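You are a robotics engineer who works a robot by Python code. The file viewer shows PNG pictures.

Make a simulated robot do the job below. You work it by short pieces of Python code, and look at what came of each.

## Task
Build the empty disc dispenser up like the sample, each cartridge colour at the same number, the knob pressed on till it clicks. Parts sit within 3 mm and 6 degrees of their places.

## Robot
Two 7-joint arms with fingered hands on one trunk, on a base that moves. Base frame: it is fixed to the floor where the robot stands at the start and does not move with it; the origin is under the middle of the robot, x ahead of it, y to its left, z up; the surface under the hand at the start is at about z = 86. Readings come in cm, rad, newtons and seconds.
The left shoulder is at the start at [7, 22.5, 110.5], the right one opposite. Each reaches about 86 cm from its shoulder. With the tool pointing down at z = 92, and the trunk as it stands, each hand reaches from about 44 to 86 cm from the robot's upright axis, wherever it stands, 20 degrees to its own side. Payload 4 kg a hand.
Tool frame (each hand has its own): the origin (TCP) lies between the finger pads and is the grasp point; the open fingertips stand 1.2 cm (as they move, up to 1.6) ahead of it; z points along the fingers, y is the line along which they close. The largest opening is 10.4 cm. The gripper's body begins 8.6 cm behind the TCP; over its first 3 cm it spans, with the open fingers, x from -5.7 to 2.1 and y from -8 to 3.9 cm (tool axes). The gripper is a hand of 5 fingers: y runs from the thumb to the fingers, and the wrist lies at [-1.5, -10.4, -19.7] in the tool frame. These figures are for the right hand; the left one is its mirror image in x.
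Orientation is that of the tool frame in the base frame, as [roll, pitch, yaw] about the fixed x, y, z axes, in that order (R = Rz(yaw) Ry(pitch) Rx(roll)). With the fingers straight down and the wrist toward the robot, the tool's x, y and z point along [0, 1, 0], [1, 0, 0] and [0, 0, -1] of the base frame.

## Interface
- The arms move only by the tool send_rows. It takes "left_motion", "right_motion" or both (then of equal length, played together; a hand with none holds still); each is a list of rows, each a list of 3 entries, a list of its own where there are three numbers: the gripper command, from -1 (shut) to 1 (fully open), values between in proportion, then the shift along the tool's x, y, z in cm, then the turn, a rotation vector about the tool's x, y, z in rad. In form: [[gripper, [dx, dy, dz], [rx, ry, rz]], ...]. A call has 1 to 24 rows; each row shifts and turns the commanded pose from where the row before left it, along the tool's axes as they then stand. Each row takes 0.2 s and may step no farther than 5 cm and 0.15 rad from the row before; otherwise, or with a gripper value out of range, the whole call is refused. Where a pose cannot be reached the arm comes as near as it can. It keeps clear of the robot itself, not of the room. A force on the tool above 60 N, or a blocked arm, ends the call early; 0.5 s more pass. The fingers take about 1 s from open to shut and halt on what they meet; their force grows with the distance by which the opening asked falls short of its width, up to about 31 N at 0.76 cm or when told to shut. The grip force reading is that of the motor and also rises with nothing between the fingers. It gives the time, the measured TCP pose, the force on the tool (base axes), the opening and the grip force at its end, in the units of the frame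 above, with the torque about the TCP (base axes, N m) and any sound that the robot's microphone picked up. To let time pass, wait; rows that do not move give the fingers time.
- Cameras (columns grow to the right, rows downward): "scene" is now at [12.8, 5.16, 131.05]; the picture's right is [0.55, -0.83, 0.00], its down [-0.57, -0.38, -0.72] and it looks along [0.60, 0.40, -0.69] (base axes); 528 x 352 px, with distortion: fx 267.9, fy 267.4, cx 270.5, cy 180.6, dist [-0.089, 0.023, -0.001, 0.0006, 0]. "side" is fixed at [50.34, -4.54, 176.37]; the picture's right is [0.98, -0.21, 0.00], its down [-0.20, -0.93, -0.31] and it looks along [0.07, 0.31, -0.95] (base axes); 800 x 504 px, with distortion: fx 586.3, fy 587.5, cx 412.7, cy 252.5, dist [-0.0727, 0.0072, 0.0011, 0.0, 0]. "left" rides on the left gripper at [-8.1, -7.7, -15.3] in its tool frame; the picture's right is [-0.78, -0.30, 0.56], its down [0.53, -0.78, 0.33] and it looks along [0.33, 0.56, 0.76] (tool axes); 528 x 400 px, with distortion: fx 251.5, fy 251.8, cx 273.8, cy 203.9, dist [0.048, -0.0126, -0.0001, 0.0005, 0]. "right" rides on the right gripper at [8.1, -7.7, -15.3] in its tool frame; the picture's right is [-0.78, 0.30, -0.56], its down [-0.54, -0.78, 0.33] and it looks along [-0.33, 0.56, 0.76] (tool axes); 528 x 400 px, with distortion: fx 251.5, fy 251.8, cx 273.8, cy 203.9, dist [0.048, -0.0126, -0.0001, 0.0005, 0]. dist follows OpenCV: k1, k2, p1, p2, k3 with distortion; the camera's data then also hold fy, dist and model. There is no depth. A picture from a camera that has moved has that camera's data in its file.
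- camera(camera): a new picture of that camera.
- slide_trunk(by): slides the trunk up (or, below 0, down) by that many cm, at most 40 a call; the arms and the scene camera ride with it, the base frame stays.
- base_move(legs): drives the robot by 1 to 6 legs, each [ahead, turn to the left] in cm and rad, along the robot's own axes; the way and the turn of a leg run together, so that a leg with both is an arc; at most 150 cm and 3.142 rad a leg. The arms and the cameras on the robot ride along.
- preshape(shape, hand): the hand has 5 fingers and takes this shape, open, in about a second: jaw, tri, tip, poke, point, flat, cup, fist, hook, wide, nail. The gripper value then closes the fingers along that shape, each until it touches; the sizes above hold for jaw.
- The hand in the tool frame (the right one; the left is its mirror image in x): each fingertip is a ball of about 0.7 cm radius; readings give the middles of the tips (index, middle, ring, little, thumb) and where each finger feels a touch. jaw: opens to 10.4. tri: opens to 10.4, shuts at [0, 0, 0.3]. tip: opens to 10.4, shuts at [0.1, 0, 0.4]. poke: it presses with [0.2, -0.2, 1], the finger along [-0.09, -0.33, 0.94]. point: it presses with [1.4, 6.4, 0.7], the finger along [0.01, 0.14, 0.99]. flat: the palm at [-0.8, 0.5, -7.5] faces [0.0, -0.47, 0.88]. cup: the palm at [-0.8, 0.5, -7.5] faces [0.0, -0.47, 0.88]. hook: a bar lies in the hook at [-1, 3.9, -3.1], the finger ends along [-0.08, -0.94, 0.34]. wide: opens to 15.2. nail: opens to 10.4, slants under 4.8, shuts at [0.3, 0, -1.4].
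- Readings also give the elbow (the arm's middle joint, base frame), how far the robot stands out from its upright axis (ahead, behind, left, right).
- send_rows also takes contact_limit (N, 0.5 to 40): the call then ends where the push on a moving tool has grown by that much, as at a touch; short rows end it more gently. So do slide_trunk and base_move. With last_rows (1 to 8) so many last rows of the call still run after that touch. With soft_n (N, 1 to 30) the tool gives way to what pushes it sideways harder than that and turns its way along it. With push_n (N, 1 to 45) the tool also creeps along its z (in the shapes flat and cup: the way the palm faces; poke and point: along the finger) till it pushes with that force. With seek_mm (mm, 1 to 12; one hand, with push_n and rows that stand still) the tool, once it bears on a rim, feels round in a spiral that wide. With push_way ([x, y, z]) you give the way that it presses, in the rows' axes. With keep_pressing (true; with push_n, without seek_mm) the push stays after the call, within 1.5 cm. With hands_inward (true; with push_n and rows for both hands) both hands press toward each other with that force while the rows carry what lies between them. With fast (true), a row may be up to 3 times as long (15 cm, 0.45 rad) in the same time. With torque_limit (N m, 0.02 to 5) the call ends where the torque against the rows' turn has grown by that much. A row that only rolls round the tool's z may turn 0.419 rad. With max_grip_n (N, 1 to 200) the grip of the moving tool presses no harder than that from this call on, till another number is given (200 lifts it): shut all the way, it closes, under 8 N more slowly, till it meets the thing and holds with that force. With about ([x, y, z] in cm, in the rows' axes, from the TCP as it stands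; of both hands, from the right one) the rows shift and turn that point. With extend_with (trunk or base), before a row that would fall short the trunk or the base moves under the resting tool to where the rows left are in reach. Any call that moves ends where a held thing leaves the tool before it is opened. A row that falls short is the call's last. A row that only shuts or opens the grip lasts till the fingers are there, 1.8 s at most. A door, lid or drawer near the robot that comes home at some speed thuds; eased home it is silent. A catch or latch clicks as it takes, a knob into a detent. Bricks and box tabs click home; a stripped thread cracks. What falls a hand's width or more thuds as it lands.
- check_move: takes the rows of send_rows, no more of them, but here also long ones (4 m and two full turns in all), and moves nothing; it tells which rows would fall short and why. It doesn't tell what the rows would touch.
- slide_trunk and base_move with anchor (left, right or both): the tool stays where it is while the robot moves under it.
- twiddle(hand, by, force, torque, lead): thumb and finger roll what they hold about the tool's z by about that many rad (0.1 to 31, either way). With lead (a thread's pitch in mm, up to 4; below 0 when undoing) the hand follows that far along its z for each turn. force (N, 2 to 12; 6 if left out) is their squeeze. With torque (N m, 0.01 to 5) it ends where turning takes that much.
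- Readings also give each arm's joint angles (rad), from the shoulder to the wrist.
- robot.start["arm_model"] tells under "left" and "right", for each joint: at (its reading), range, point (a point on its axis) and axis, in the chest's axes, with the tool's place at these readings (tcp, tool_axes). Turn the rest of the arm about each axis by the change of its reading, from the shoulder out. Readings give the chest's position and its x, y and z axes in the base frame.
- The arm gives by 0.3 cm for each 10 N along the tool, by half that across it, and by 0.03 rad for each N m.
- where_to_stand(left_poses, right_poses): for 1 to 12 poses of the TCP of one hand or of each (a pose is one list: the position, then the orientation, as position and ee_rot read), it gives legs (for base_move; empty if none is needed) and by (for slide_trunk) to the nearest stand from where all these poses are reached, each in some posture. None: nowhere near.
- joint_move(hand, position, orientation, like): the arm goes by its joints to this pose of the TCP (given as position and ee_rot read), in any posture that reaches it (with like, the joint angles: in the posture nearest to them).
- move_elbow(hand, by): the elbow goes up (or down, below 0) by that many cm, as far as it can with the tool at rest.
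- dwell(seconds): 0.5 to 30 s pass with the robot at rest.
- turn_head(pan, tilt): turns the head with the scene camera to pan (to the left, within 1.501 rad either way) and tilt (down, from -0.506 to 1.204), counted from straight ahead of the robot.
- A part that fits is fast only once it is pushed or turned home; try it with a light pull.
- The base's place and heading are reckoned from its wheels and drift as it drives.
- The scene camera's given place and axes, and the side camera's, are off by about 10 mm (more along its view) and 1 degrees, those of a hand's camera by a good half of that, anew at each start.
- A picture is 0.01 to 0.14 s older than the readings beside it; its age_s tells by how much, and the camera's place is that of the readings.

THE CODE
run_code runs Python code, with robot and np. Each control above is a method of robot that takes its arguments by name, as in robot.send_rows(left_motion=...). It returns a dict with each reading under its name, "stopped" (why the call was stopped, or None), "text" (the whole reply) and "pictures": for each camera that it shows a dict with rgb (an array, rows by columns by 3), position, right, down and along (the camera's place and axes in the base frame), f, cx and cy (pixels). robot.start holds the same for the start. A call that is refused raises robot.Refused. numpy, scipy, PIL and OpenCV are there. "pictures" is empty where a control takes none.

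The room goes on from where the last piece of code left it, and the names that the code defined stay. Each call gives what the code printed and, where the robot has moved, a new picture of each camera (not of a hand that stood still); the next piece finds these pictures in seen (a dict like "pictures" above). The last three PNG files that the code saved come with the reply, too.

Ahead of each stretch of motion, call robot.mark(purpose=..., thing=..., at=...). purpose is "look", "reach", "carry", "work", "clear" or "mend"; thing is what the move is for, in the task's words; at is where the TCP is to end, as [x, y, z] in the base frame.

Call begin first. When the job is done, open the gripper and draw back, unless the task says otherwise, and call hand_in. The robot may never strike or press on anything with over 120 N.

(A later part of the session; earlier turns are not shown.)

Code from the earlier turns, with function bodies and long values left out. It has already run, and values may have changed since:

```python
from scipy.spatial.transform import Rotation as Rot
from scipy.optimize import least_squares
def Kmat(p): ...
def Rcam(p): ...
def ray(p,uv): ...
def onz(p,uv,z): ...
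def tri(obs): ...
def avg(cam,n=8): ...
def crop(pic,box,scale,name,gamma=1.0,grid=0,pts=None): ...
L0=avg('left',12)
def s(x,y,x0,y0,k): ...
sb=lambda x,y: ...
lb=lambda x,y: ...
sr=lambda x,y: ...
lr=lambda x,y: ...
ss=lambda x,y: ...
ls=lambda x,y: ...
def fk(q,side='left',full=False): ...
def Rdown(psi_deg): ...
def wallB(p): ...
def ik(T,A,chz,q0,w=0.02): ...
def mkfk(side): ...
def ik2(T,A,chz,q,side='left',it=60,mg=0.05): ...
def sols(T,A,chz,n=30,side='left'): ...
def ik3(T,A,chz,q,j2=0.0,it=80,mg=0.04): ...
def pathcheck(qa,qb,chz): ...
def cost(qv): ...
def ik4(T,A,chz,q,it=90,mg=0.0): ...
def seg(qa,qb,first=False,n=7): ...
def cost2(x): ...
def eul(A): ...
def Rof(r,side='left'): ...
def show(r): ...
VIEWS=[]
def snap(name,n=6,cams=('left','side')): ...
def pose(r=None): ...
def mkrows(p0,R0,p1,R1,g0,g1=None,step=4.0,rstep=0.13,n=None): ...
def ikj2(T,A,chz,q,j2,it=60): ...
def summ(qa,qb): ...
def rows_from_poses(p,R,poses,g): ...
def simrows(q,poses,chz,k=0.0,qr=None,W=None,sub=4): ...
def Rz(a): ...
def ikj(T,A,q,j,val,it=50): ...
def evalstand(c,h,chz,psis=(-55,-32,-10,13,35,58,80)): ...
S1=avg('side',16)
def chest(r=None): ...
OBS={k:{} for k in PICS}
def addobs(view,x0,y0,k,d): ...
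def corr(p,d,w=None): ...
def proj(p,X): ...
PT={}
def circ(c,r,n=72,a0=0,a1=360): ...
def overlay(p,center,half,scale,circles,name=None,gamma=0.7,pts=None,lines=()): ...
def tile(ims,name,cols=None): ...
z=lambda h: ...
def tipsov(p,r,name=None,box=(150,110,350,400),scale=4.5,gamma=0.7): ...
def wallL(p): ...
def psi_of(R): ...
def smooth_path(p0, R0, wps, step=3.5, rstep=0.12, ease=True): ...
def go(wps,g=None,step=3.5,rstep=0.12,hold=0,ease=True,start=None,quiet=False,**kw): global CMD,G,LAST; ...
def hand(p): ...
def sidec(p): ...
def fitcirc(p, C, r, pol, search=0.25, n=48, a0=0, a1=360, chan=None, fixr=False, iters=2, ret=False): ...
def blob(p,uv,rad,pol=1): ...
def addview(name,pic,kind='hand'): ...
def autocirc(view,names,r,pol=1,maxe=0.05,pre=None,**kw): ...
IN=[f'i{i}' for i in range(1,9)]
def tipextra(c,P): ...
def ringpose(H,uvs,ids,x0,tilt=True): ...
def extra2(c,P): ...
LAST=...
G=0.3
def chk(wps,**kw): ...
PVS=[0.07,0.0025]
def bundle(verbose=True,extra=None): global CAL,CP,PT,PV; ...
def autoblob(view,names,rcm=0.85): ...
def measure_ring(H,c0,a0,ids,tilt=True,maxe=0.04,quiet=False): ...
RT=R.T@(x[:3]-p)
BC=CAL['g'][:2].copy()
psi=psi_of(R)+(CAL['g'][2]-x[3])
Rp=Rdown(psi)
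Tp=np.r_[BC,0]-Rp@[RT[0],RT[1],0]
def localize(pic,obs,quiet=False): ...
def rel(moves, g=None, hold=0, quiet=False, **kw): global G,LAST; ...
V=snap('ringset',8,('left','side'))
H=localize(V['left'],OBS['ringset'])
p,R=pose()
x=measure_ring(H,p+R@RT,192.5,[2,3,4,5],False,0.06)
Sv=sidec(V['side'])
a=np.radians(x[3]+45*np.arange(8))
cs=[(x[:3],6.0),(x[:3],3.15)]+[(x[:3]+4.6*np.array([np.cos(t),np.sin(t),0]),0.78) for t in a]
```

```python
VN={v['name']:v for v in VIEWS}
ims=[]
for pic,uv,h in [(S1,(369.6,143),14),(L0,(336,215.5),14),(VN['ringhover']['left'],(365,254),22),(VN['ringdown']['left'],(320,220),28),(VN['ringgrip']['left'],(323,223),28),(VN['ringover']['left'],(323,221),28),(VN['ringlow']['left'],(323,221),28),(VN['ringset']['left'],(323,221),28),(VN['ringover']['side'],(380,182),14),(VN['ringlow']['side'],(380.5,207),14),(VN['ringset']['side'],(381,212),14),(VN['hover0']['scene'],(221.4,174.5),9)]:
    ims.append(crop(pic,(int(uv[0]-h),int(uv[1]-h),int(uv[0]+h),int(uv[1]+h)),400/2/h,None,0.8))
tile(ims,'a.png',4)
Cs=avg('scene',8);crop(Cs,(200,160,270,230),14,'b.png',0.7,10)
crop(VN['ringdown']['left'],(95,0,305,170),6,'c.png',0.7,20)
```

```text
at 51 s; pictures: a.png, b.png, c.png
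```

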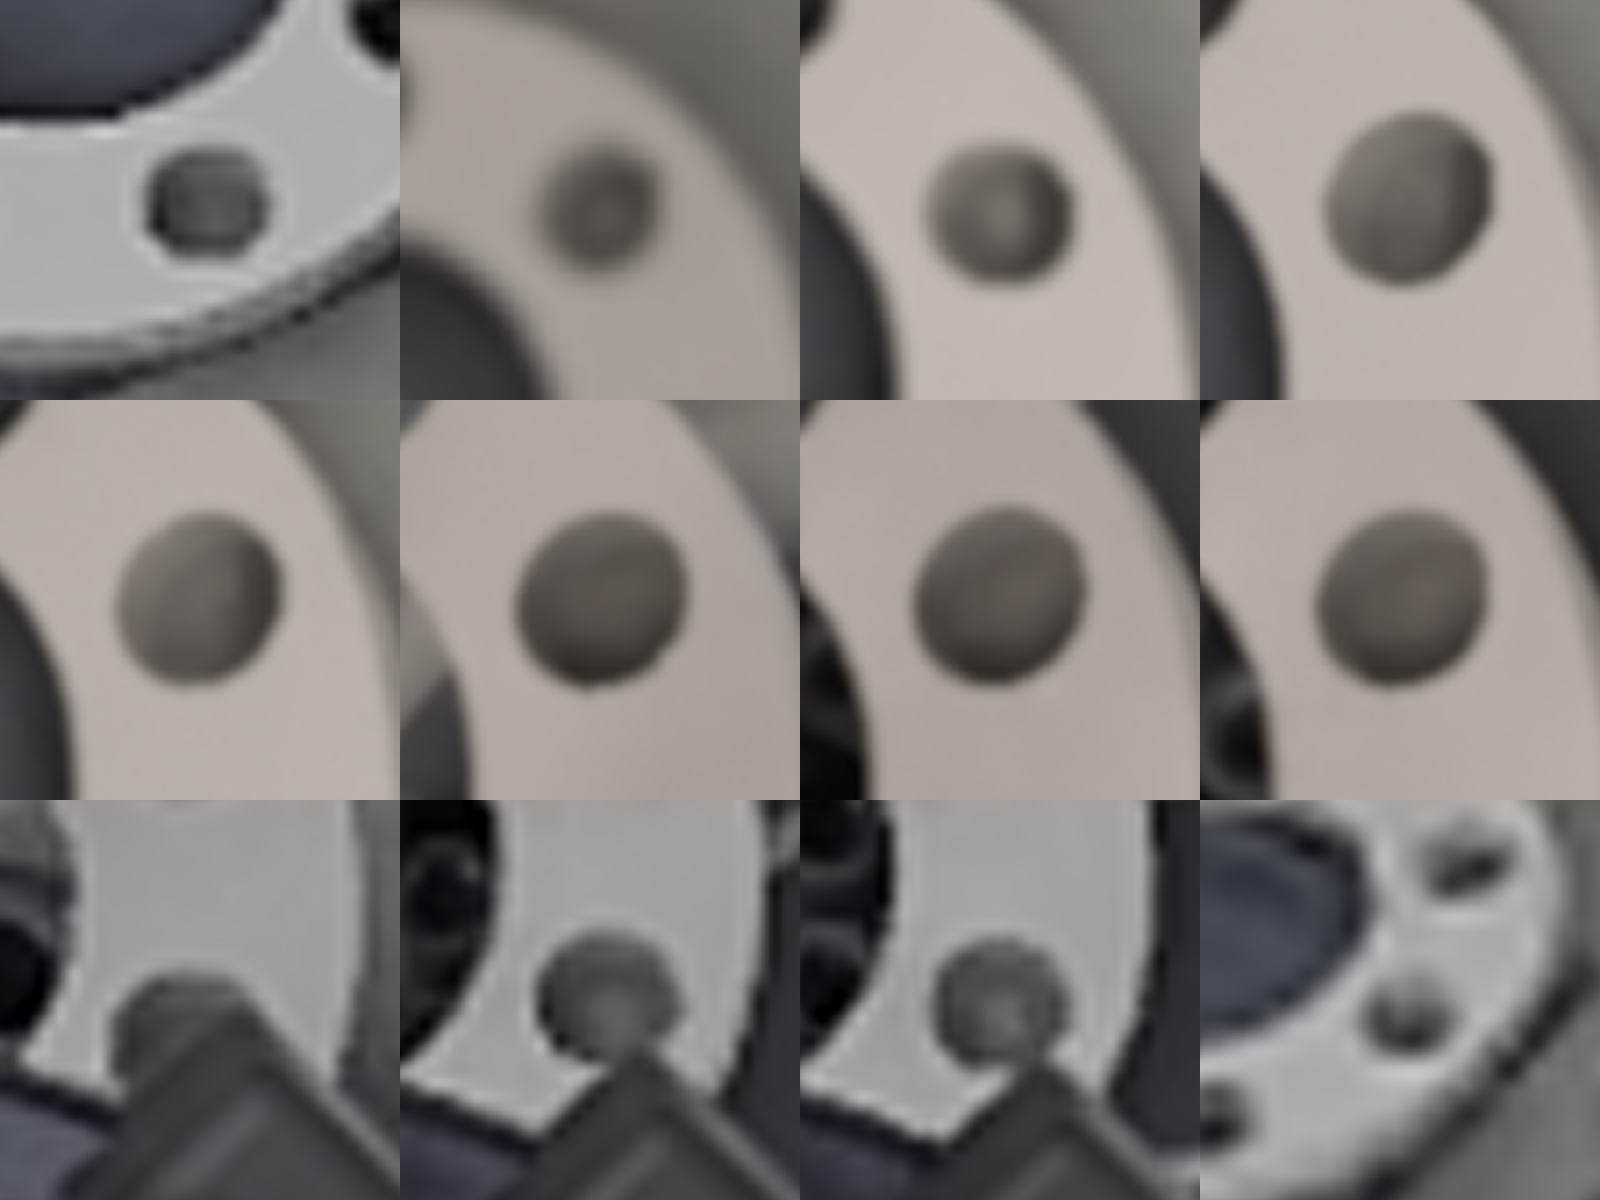

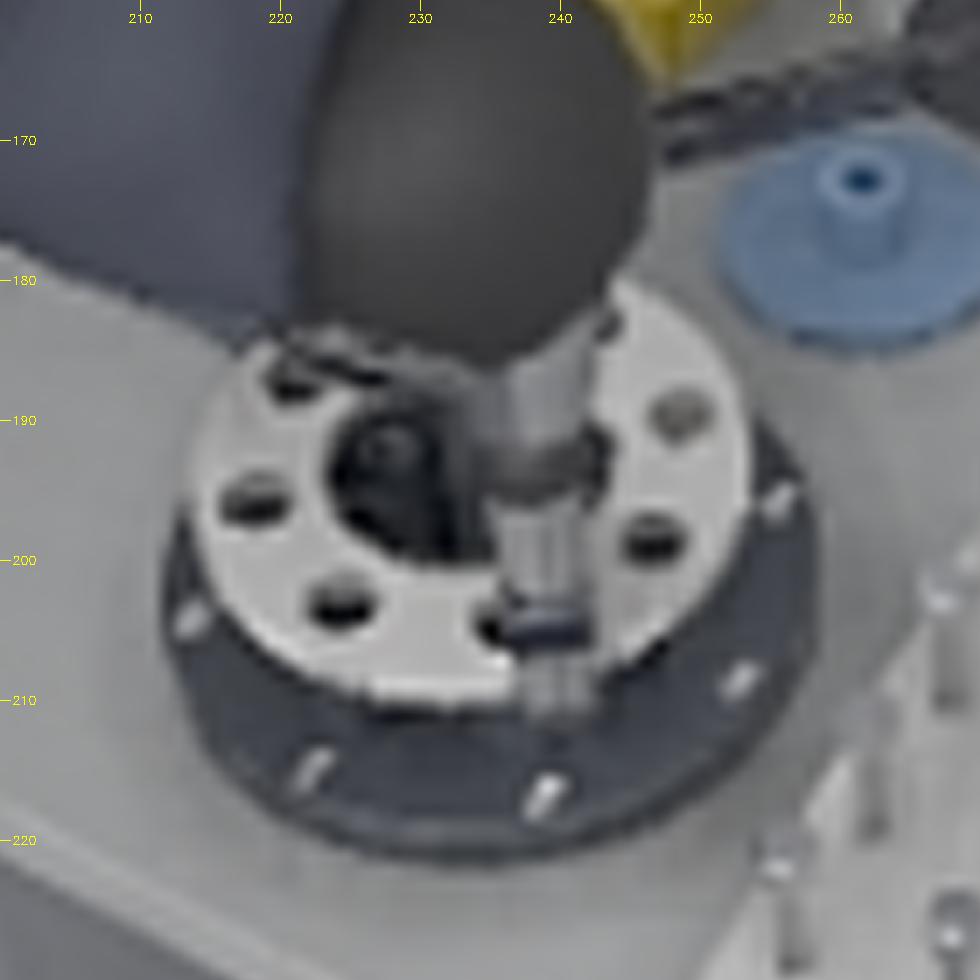

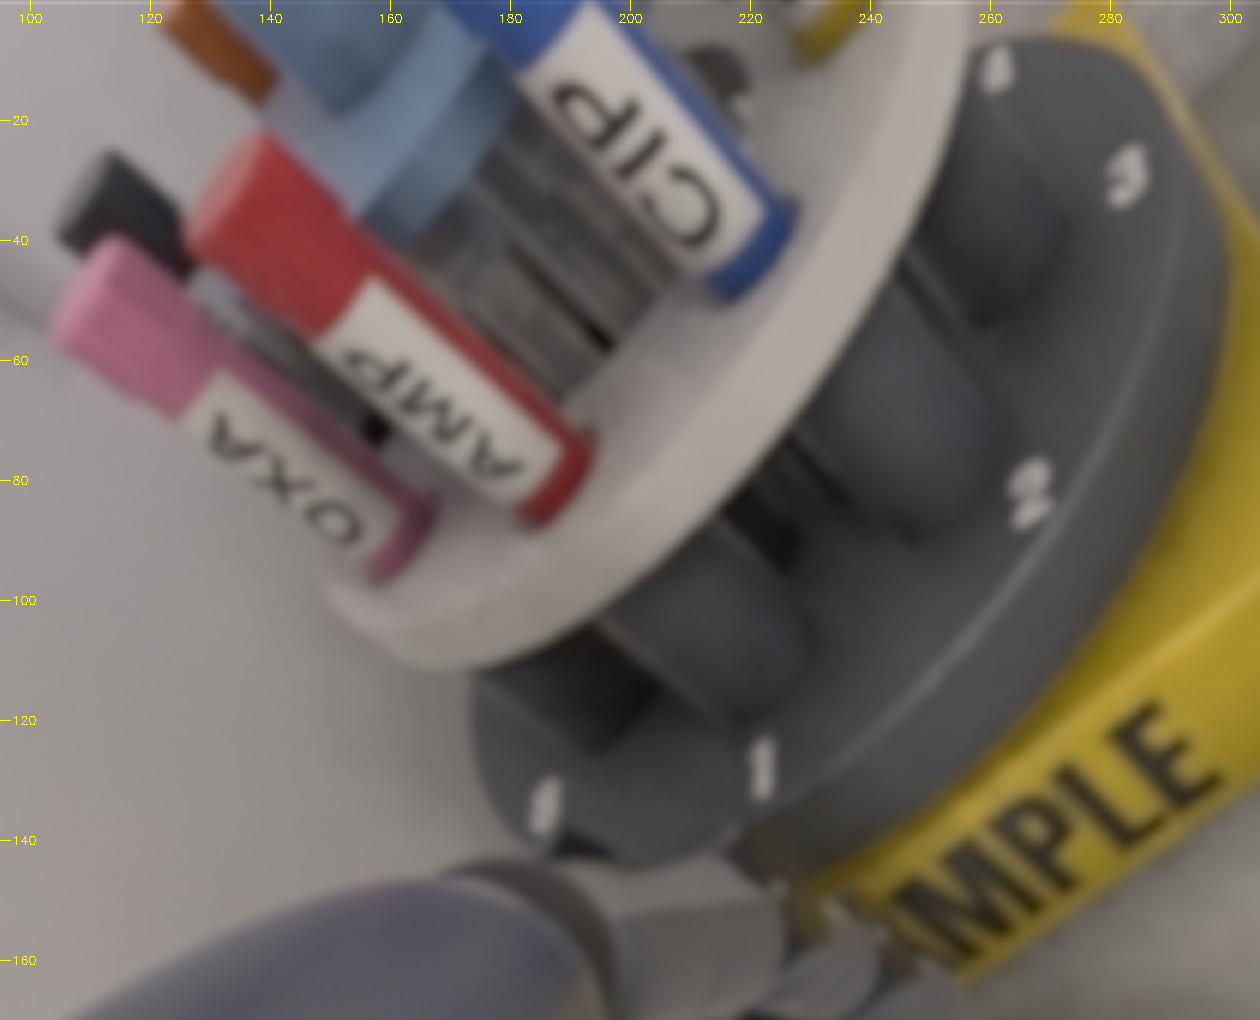

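```python
SP=np.array([PT[n] for n in ('s_red','s_blue','s_yel','s_green','s_pur')])
f=least_squares(lambda x:(SP[:,:2]-x[:2]-4.6*np.c_[np.cos(np.radians(x[2]+45*np.arange(5))),np.sin(np.radians(x[2]+45*np.arange(5)))]).ravel(),[69,50,180]);sc=f.x;print(sc,SP[:,2])
caps=[(np.array([sc[0]+4.6*np.cos(np.radians(sc[2]+45*i)),sc[1]+4.6*np.sin(np.radians(sc[2]+45*i)),98.15]),0.68) for i in range(8)]
z=lambda h:np.array([sc[0],sc[1],h])
cs=caps+[(z(94.1),6.0),(z(93.4),6.0),(z(97.15),3.45),(z(96.65),3.45),(z(90.68),7.5)]
tile([overlay(CP[v],z(97),h,800/2/h,cs) for v,h in (('side',45),('ringhover',62),('scene',24),('ringdown',85))],'a.png',2)
```

```text
[ 68.74656373  50.08932845 180.1876358 ] [98.04848308 98.03079271 98.15534373 98.11066027 98.10750238]
at 51 s; pictures: a.png
```

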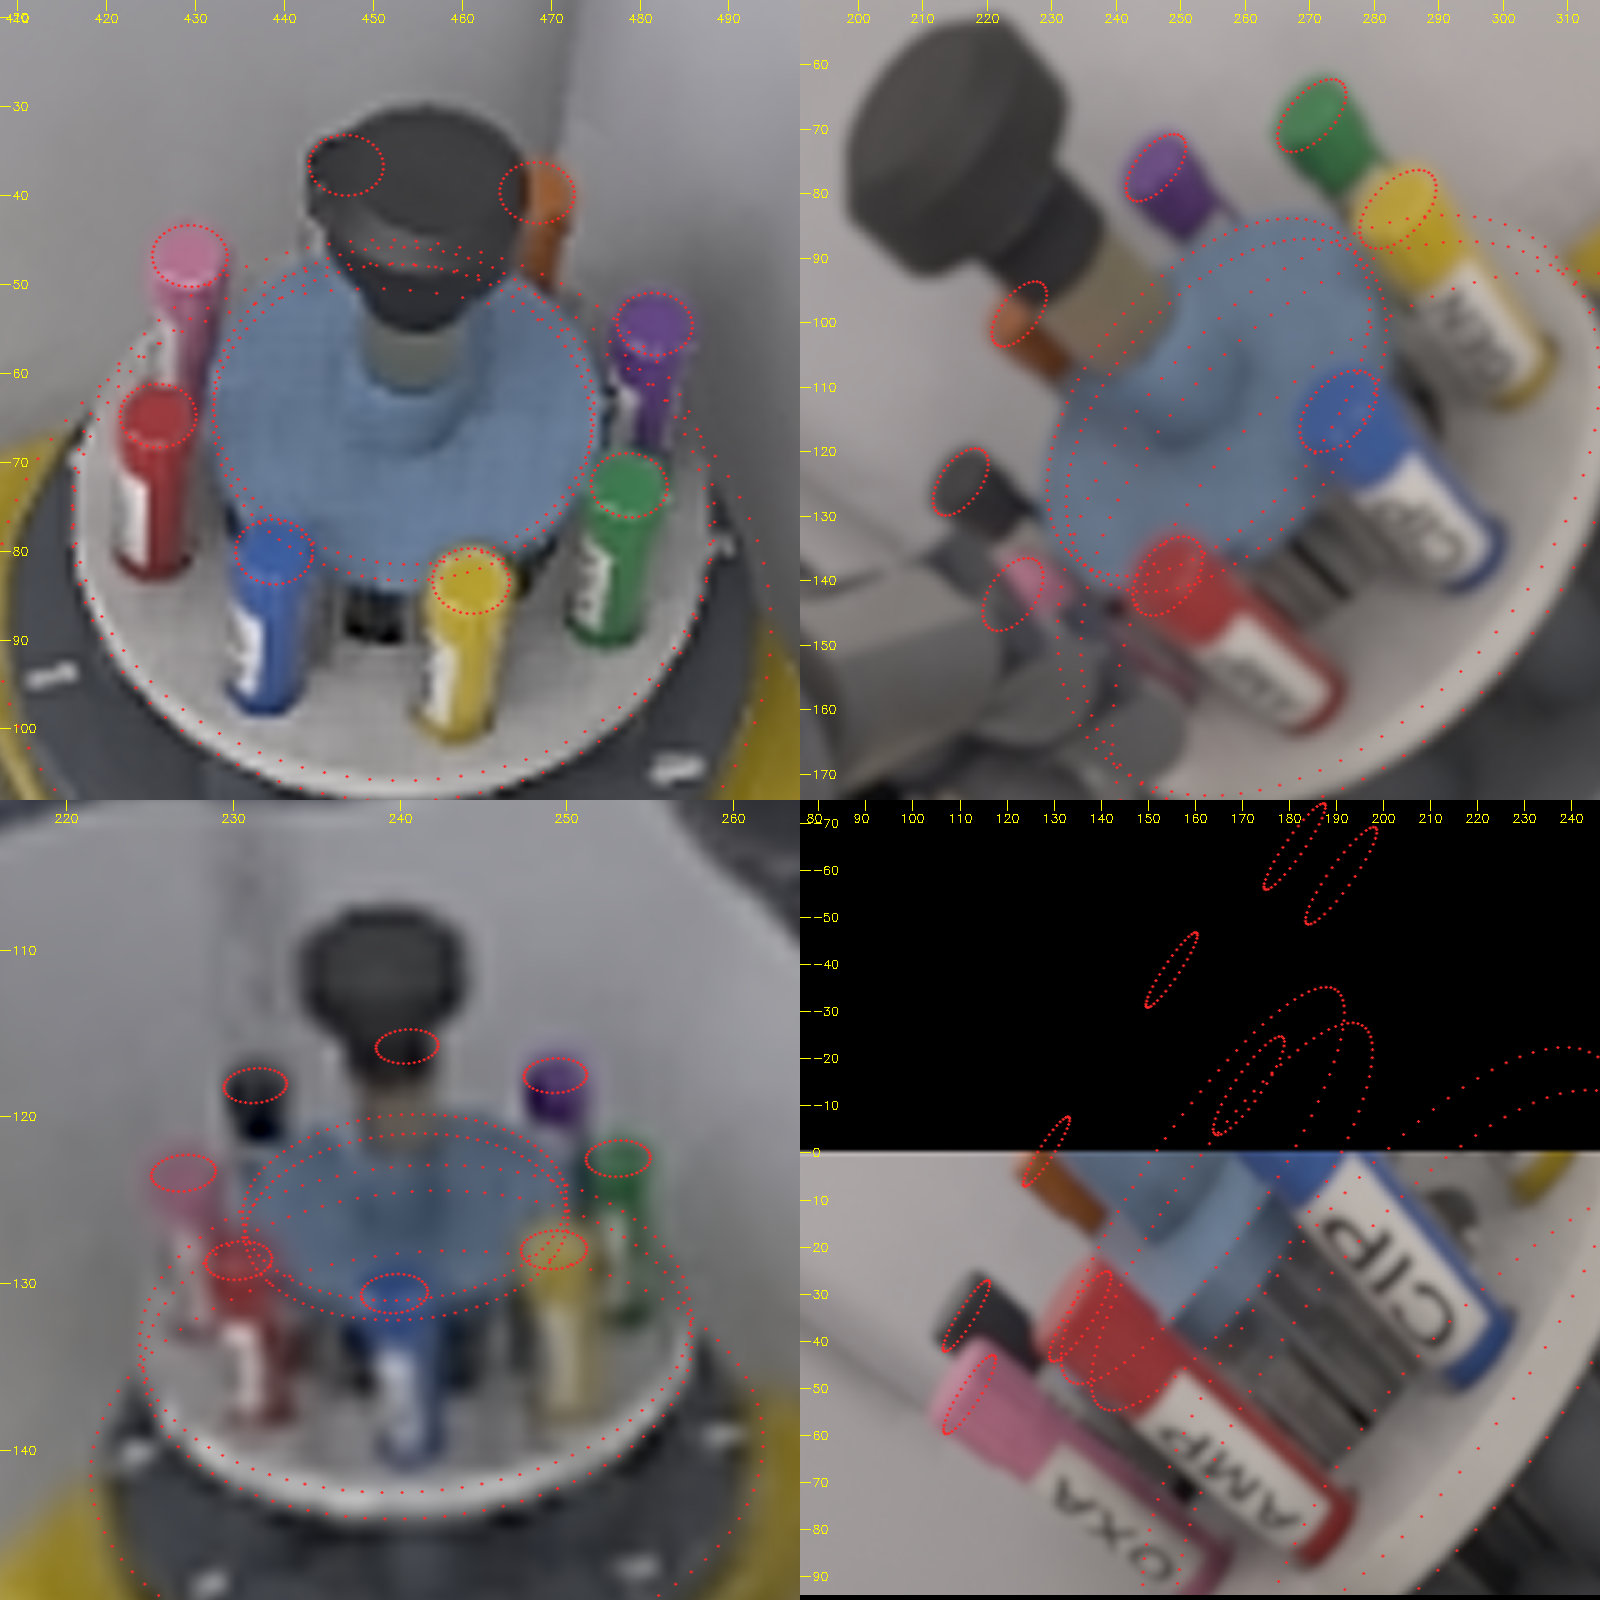

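```python
rel([[0.06,0.03,-0.1],[0,0,-0.12]],hold=2,contact_limit=6);print(LAST.get('left_mean force'),LAST['left_touch'])
V=snap('ringset2',6,('left','side'))
H=hand(V['left']);o={n:blob(H,proj(H,PT[n])[0]+[2,0],0.85*251/((PT[n]-H['position'])@H['along'])) for n in ('n3','n4','s_n1','s_n2')}
C,_,_=fitcirc(H,PT['plate']+[0.1,-0.1,0],0.52,1,0.25);o['plate']=proj(H,C)[0]
H=localize(V['left'],o);p,R=pose()
x=measure_ring(H,np.r_[BC,91.1],192.5,[2,3,4,5],True,0.06)
```

```text
t 52.4 stopped None pos [48.99, 31.89, 90.77] rot [-3.14, 0.001, 2.641] F [0.4, 0.3, 3.8] T [0.02, -0.01, 0.0] open 11.14 grip 10.1
  q [0.913, 1.511, -1.585, 1.92, 0.557, -1.159, 2.049] elbow [20.96, 36.66, 128.7] wall 11.5 chest [4.64, -17.35, 131.16]
[0.13, 0.03, 2.6] [[-0.52, 5.9, -0.37], [1.14, 5.88, 0.17], [2.66, 5.42, 0.05], None, [0.05, -5.77, -0.27]]
loc [-0.138  0.016  0.033  0.    -0.002  0.001] {'n3': 0.0, 'n4': 0.2, 's_n1': 0.2, 's_n2': 0.3, 'plate': 0.1}
3 [-0.27  0.08] 0.79 0.006 | 4 [-0.2   0.06] 0.8 0.009 | 5 [-0.15  0.1 ] 0.78 0.009 | 6 [-0.13  0.18] 0.78 0.013 | 
 [ 48.441  32.17   91.278 191.666   0.005   0.004] 0.06 [2, 3, 4, 5]
at 52 s; pictures: scene, side
```

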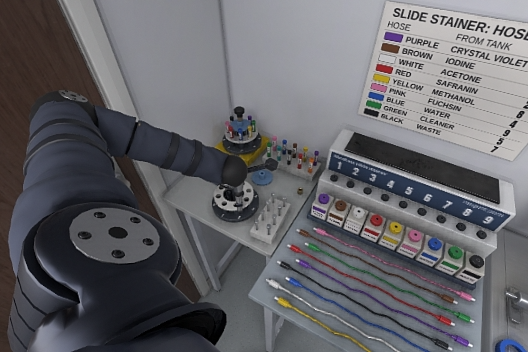

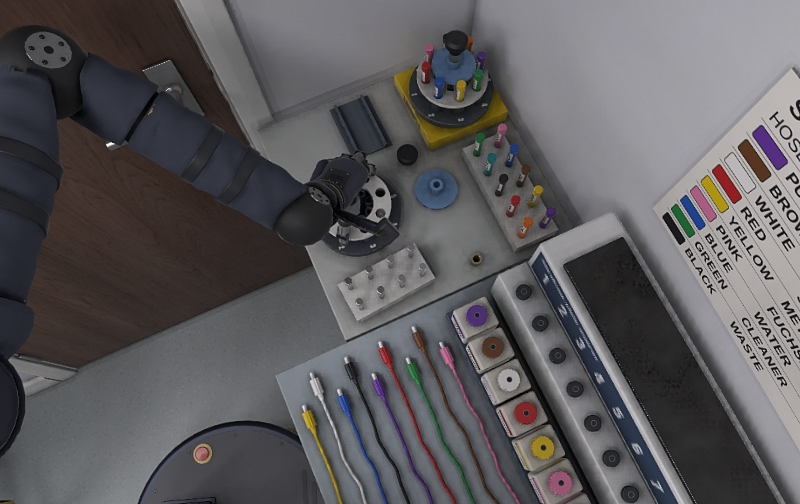

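```python
Sv=sidec(V['side'])
o2=dict(o)
for n in ('i5','i6','i8','i1'):
    C,r_,e=fitcirc(H,PT[n],0.37,1,0.15);print(n,(C-PT[n]).round(2),round(e,3))
    if e<0.04:o2[n]=proj(H,C)[0]
H=localize(V['left'],o2)
def ring2(H,Sv,x0,hid,sid,a_h=0.03):
    ob=[]
    for cam,ids in ((H,hid),(Sv,sid)):
        for i in ids:
            a=np.radians(x0[3]+45*i);P0=x0[:3]+4.6*np.array([np.cos(a),np.sin(a),0]);C,r_,e=fitcirc(cam,P0,0.78,1,iters=3)
            if e<0.045: ob.append((cam,i,proj(cam,C)[0]))
    def f(x):
        out=[]
        for cam,i,uv in ob:
            a=np.radians(x[3]+45*i);out.append((proj(cam,x[:3]+Rot.from_rotvec([x[4],x[5],0]).apply(4.6*np.array([np.cos(a),np.sin(a),0])))[0]-uv)/0.2)
        return np.r_[np.concatenate(out),x[4:]/0.01]
    s_=least_squares(f,np.r_[x0[:4],0,0]);print('ring',s_.x.round(3),'n',len(ob),'max px',np.abs(s_.fun[:-2]).max().round(1)*0.2,' base',CAL['g'][:3].round(2));return s_.x
x=ring2(H,Sv,x,[2,3,4,5],[3,4])
tile([crop(VN_['left'],(180,160,400,380),3.6,None,0.7) for VN_ in (VIEWS[-2],VIEWS[-1])],'a.png')
```

```text
i5 [ 0.01 -0.02  0.  ] 0.042
i6 [-0.01 -0.02  0.  ] 0.033
i8 [ 0.05 -0.01  0.  ] 0.009
i1 [ 0.05 -0.01  0.  ] 0.014
loc [-0.15   0.001  0.004 -0.001 -0.002  0.002] {'n3': 0.2, 'n4': 0.2, 's_n1': 0.2, 's_n2': 0.3, 'plate': 0.1, 'i6': 0.3, 'i8': 0.4, 'i1': 0.4}
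ring [ 48.432  32.157  91.306 191.649   0.004   0.003] n 6 max px 0.27999999999999997  base [ 48.61  32.14 192.51]
at 52 s; pictures: a.png
```

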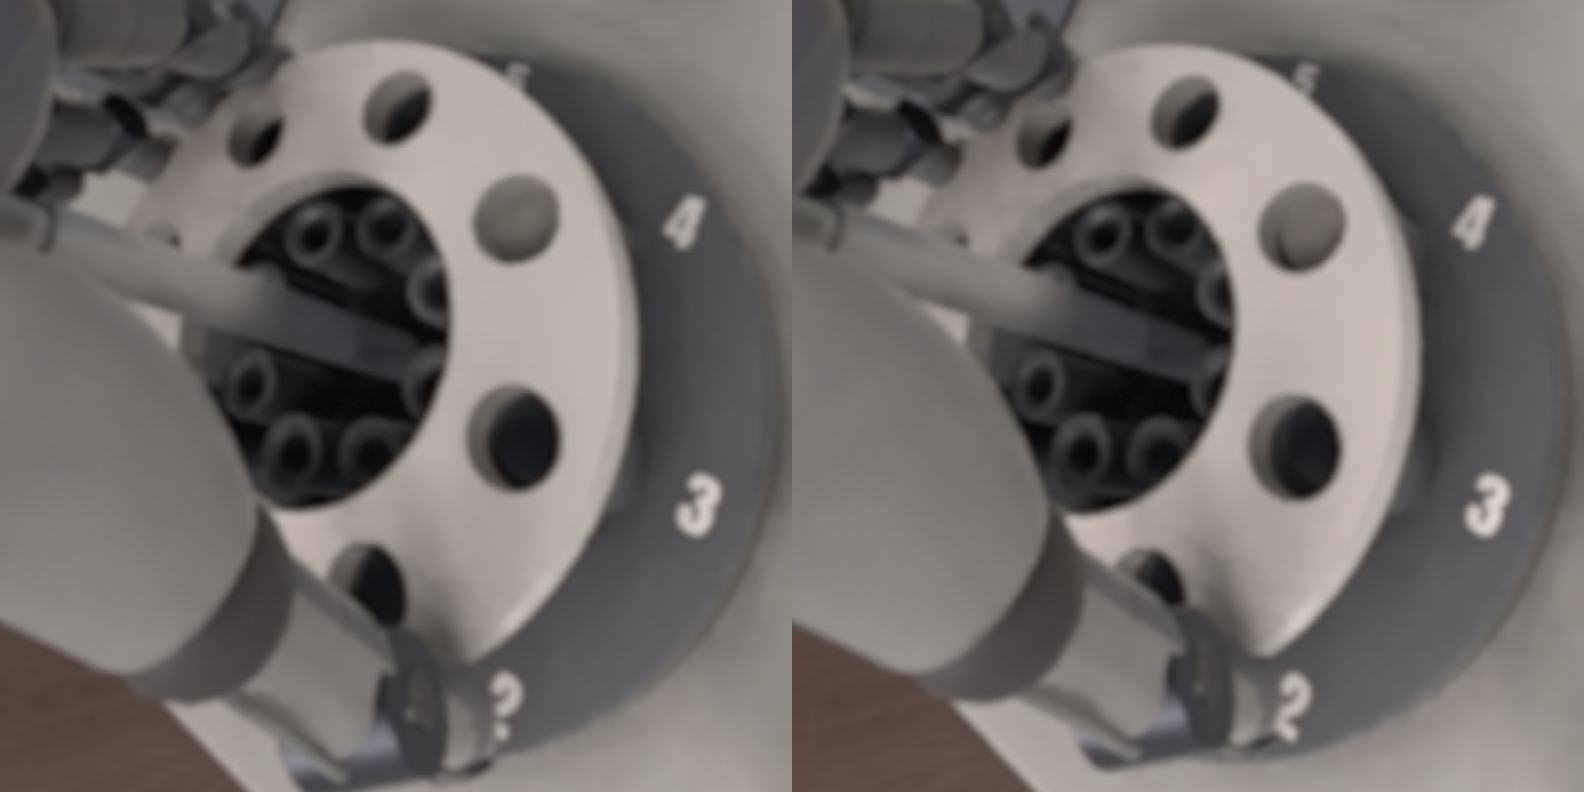

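```python
rel([([0.15,-0.01,0.07],[0,0,0.014])],hold=1)
def quickloc(pic,blobs=(),circs=(),quiet=False):
    H=hand(pic)
    for it in range(2):
        o={}
        for n in blobs:
            d=(PT[n]-H['position'])@H['along']
            if d<3: continue
            b=blob(H,proj(H,PT[n])[0],0.85*251/d)
            if b is not None:o[n]=b
        for n,r in circs:
            uv=proj(H,PT[n])[0]
            if not(15<uv[0]<513 and 15<uv[1]<385):continue
            C,r_,e=fitcirc(H,PT[n],r,1,0.28 if it==0 and r>0.45 else 0.17,iters=3)
            if e<0.04 and abs(r_-r)<0.06:o[n]=proj(H,C)[0]
        H=localize(pic,o,quiet or it==0)
    return H,o
V=snap('ringset3',6,('left','side'))
H,o=quickloc(V['left'],('n3','n4','s_n1','s_n2'),[('plate',0.52)]+[(n,0.37) for n in('i5','i6','i8','i1')])
x=ring2(H,sidec(V['side']),np.r_[BC,91.3,192.5],[2,3,4,5],[3,4])
```

```text
t 53.3 stopped None pos [49.03, 31.93, 90.71] rot [3.14, 0.001, 2.654] F [0.3, 0.1, 1.8] T [0.09, -0.06, -0.04] open 11.0 grip 10.4
  q [0.913, 1.506, -1.581, 1.918, 0.56, -1.173, 2.058] elbow [20.88, 36.53, 128.5] wall 11.6 chest [4.66, -17.32, 131.16]
loc [-0.116  0.058  0.077 -0.002 -0.002  0.001] {'n3': 0.3, 'n4': 0.2, 's_n1': 0.4, 's_n2': 0.1, 'plate': 0.1, 'i8': 0.2, 'i1': 0.3}
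ring [ 48.469  32.27   91.338 192.496   0.001   0.004] n 5 max px 0.36000000000000004  base [ 48.61  32.14 192.51]
at 53 s; pictures: scene, side
```

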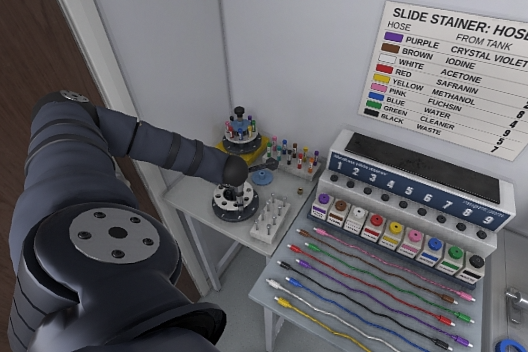

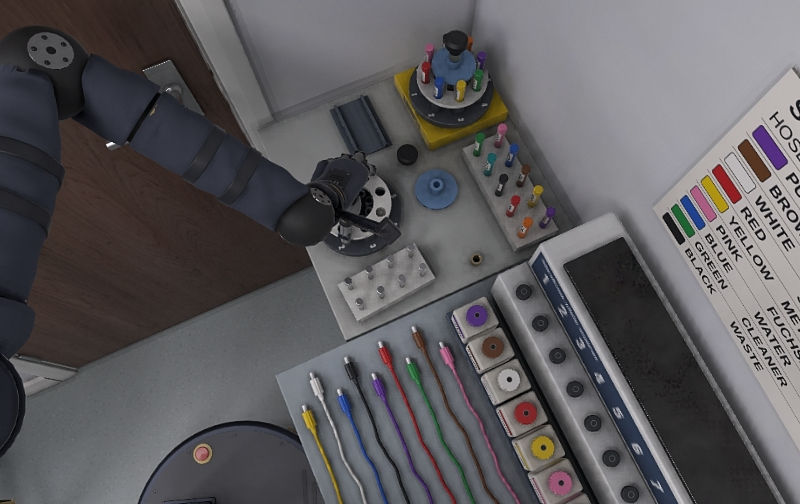

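```python
rel([[0.14,-0.14,0.05]],hold=1);print(LAST['left_touch'],LAST['left_fingertips'])
V=snap('ringset4',4,('left','side'))
H,o=quickloc(V['left'],('n3','n4','s_n1','s_n2'),[('plate',0.52)]+[(n,0.37) for n in('i5','i6','i8','i1')])
x=ring2(H,sidec(V['side']),np.r_[BC,91.3,192.5],[2,3,4,5],[3,4])
crop(V['left'],(170,150,410,390),4.5,'a.png',0.7)
```

```text
t 53.8 stopped None pos [49.06, 31.8, 90.75] rot [3.14, 0.001, 2.654] F [-1.0, 0.2, -0.2] T [0.06, -0.04, -0.02] open 11.0 grip 10.3
  q [0.915, 1.501, -1.58, 1.915, 0.562, -1.178, 2.058] elbow [21.46, 36.53, 128.57] wall 11.8 chest [4.66, -17.3, 131.16]
[[-0.58, 5.93, -0.37], [1.08, 5.9, 0.29], [2.68, 5.71, -0.04], None, [-0.14, -5.64, -0.26]] [[-0.63, 6.16, 0.09], [1.17, 6.24, 0.3], [2.8, 5.84, -0.01], [4.29, 5.42, -1.8], [-0.01, -5.84, 0.14]]
loc [-0.099  0.095 -0.017 -0.001 -0.002  0.002] {'n3': 0.2, 'n4': 0.1, 's_n1': 0.2, 's_n2': 0.1, 'plate': 0.1, 'i6': 0.1, 'i8': 0.3, 'i1': 0.1}
ring [ 48.569  32.159  91.315 192.445   0.001   0.004] n 5 max px 0.34  base [ 48.61  32.14 192.51]
at 54 s; pictures: scene, side, a.png
```

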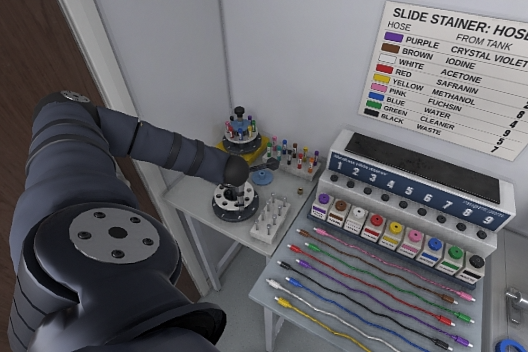

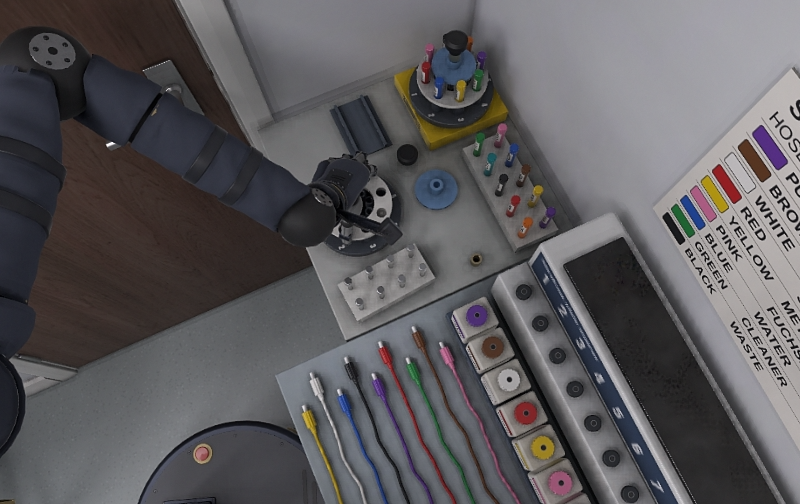

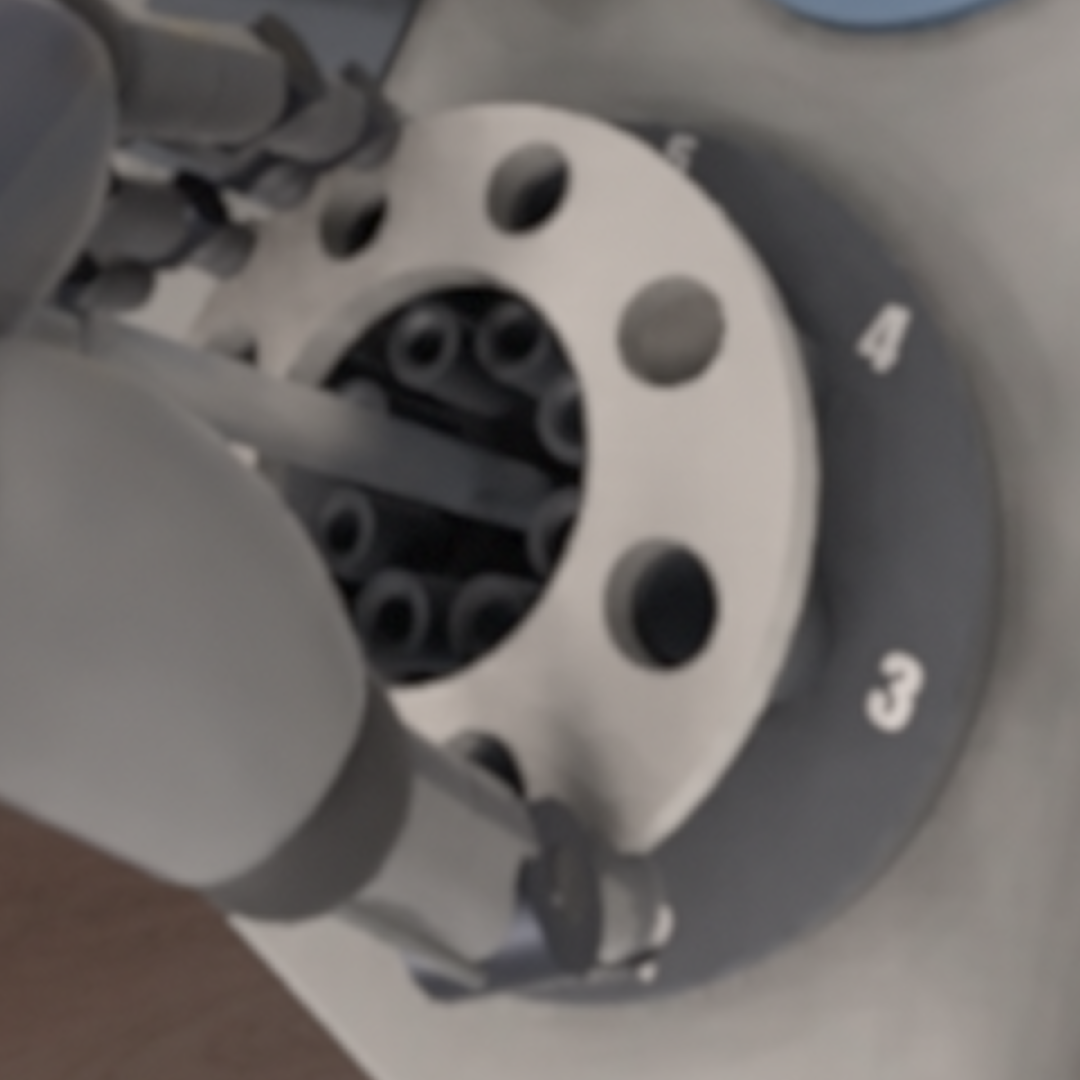

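```python
robot.mark(purpose='clear',thing='guide ring',at=[49.0,31.8,101])
LAST=robot.send_rows(left_motion=[[g_,[0,0,0],[0,0,0]] for g_ in (0.5,0.56,0.62,0.7,0.78)]);G=0.78;show(LAST)
V=snap('ringrel',4,('left','side'))
H,o=quickloc(V['left'],('n3','n4','s_n1','s_n2'),[('plate',0.52)]+[(n,0.37) for n in('i5','i6','i8','i1')])
x=ring2(H,sidec(V['side']),np.r_[BC,91.05,192.5],[1,2,3,4,5],[3,4])
crop(V['left'],(170,150,410,390),4.5,'a.png',0.7)
```

```text
t 55.8 stopped None pos [49.1, 31.81, 90.72] rot [-3.141, 0.001, 2.654] F [0.1, 0.3, 0.1] T [0.0, 0.02, 0.0] open 13.65 grip 0.1
  q [0.915, 1.499, -1.58, 1.913, 0.564, -1.175, 2.056] elbow [21.46, 36.53, 128.57] wall 11.8 chest [4.71, -17.15, 131.11]
loc [-0.082  0.03   0.04  -0.001 -0.001  0.002] {'n3': 0.2, 'n4': 0.2, 's_n1': 0.2, 's_n2': 0.3, 'plate': 0.0, 'i6': 0.3, 'i8': 0.1, 'i1': 0.3}
ring [ 48.597  32.135  91.315 192.386   0.002   0.003] n 6 max px 0.27999999999999997  base [ 48.61  32.14 192.51]
at 56 s; pictures: scene, left, side, a.png
```

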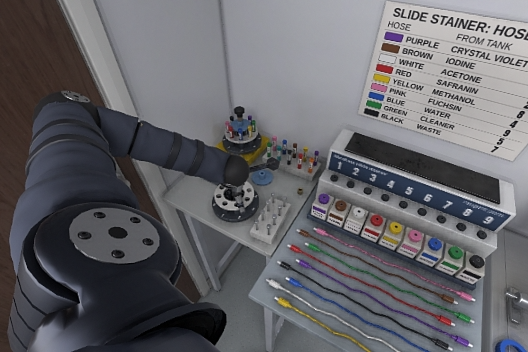

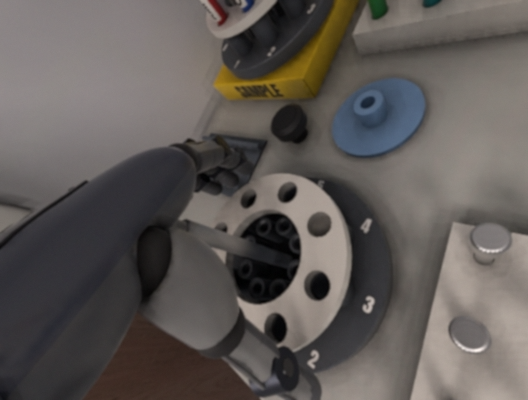

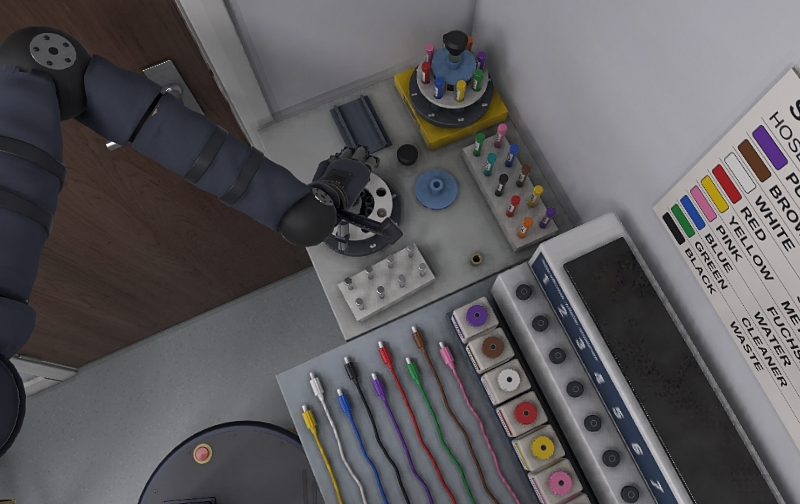

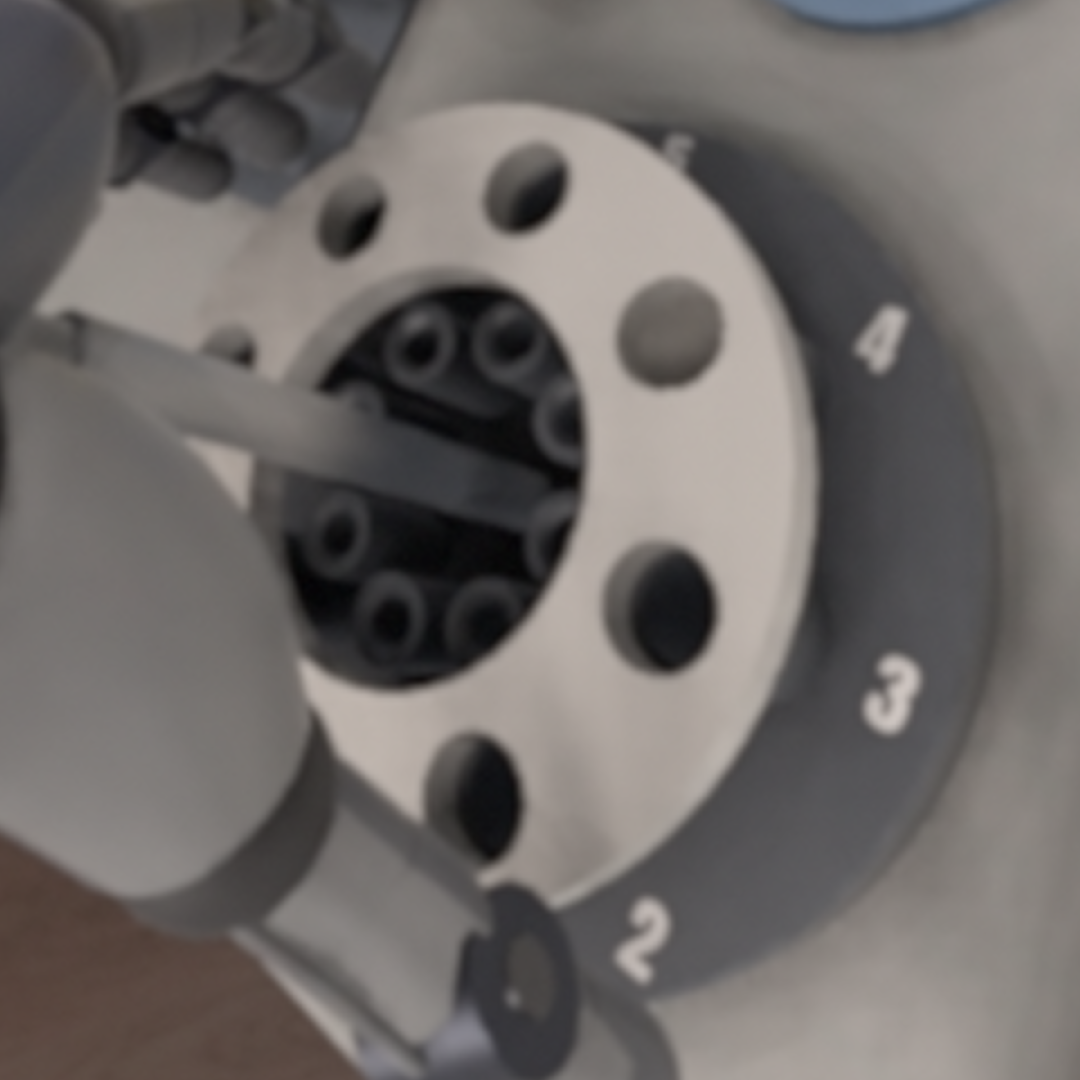

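```python
OBS['ringset'].pop('n2',None)
RINGPOSE=x.copy()
bundle(extra=extra2)
print({n:PT[n].round(2).tolist() for n in PT if n[0]=='n' or n.startswith('s_')})
SP=np.array([PT[n] for n in ('s_red','s_blue','s_yel','s_green','s_pur')])
sc=least_squares(lambda x:(SP[:,:2]-x[:2]-4.6*np.c_[np.cos(np.radians(x[2]+45*np.arange(5))),np.sin(np.radians(x[2]+45*np.arange(5)))]).ravel(),[69,50,180]).x;print(sc)
z=lambda h:np.array([sc[0],sc[1],h])
cs=[(z(94.3),6.0),(z(93.5),6.0),(z(90.7),7.5)]
tile([overlay(CP['ringdown'],(215,85),70,6,cs),overlay(CP['ringlow'],(270,50),60,7,cs),overlay(CP['ringhover'],(290,140),60,7,cs),overlay(CP['ringover'],(305,75),60,7,cs)],'a.png',2)
c=RINGPOSE[:3];cs=[(c,6.0),(c-[0,0,0.8],6.0),(np.r_[c[:2],87.63],7.5),(c,3.15),(c-[0,0,0.8],3.15)]
tile([overlay(H,(310,260),105,5,cs),overlay(sidec(V['side']),(357,215),48,9,cs)],'b.png')
```

```text
hand [ 0.178  0.266  1.314 -0.    -0.004 -0.008]
g [ 48.694  32.12  192.578   4.599  90.325   2.385  89.953  52.207  48.317 192.387   4.615  88.039]
hand t in tool [0.44 0.47 1.19] sd hand [0.074 0.061 0.074 0.002 0.002 0.003]
side 50 rms 0.26 [] 
start 48 rms 0.25 [] [ 0.006  0.012 -0.031 -0.001 -0.002  0.001]
raised 47 rms 0.3 [('post', 0.9)] [-0.002 -0.013  0.032  0.     0.001  0.001]
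hi 31 rms 0.23 [] [ 0.003 -0.009  0.004  0.    -0.001 -0.002]
hover0 21 rms 0.25 [] [-0.011  0.001 -0.07  -0.002  0.001 -0.003]
scene 34 rms 0.27 [] 
ringhover 16 rms 0.33 [] [ 0.031 -0.072 -0.044  0.001  0.002 -0.001]
ringdown 8 rms 0.14 [] [0.009 0.016 0.046 0.001 0.    0.001]
ringover 10 rms 0.22 [] [ 0.056 -0.011  0.018  0.     0.002  0.   ]
ringlow 9 rms 0.16 [] [-0.023  0.019  0.097 -0.    -0.001 -0.   ]
ringset 9 rms 0.21 [] [-0.074 -0.001 -0.023 -0.    -0.002  0.001]
{'n1': [42.32, 30.74, 87.64], 'n2': [45.17, 26.62, 87.61], 'n3': [50.14, 25.74, 87.61], 'n4': [54.29, 28.61, 87.65], 'n5': [55.18, 33.61, 87.63], 'n8': [43.11, 35.72, 87.92], 's_blue': [65.59, 46.82, 98.01], 's_green': [72.04, 46.83, 98.1], 's_n1': [62.25, 50.02, 90.68], 's_n2': [64.18, 45.43, 90.66], 's_n3': [68.88, 43.55, 90.67], 's_pur': [73.42, 50.17, 98.1], 's_red': [64.23, 50.09, 98.03], 's_yel': [68.82, 45.46, 98.14]}
[ 68.81008154  50.09297922 180.24643146]
at 56 s; pictures: a.png
```

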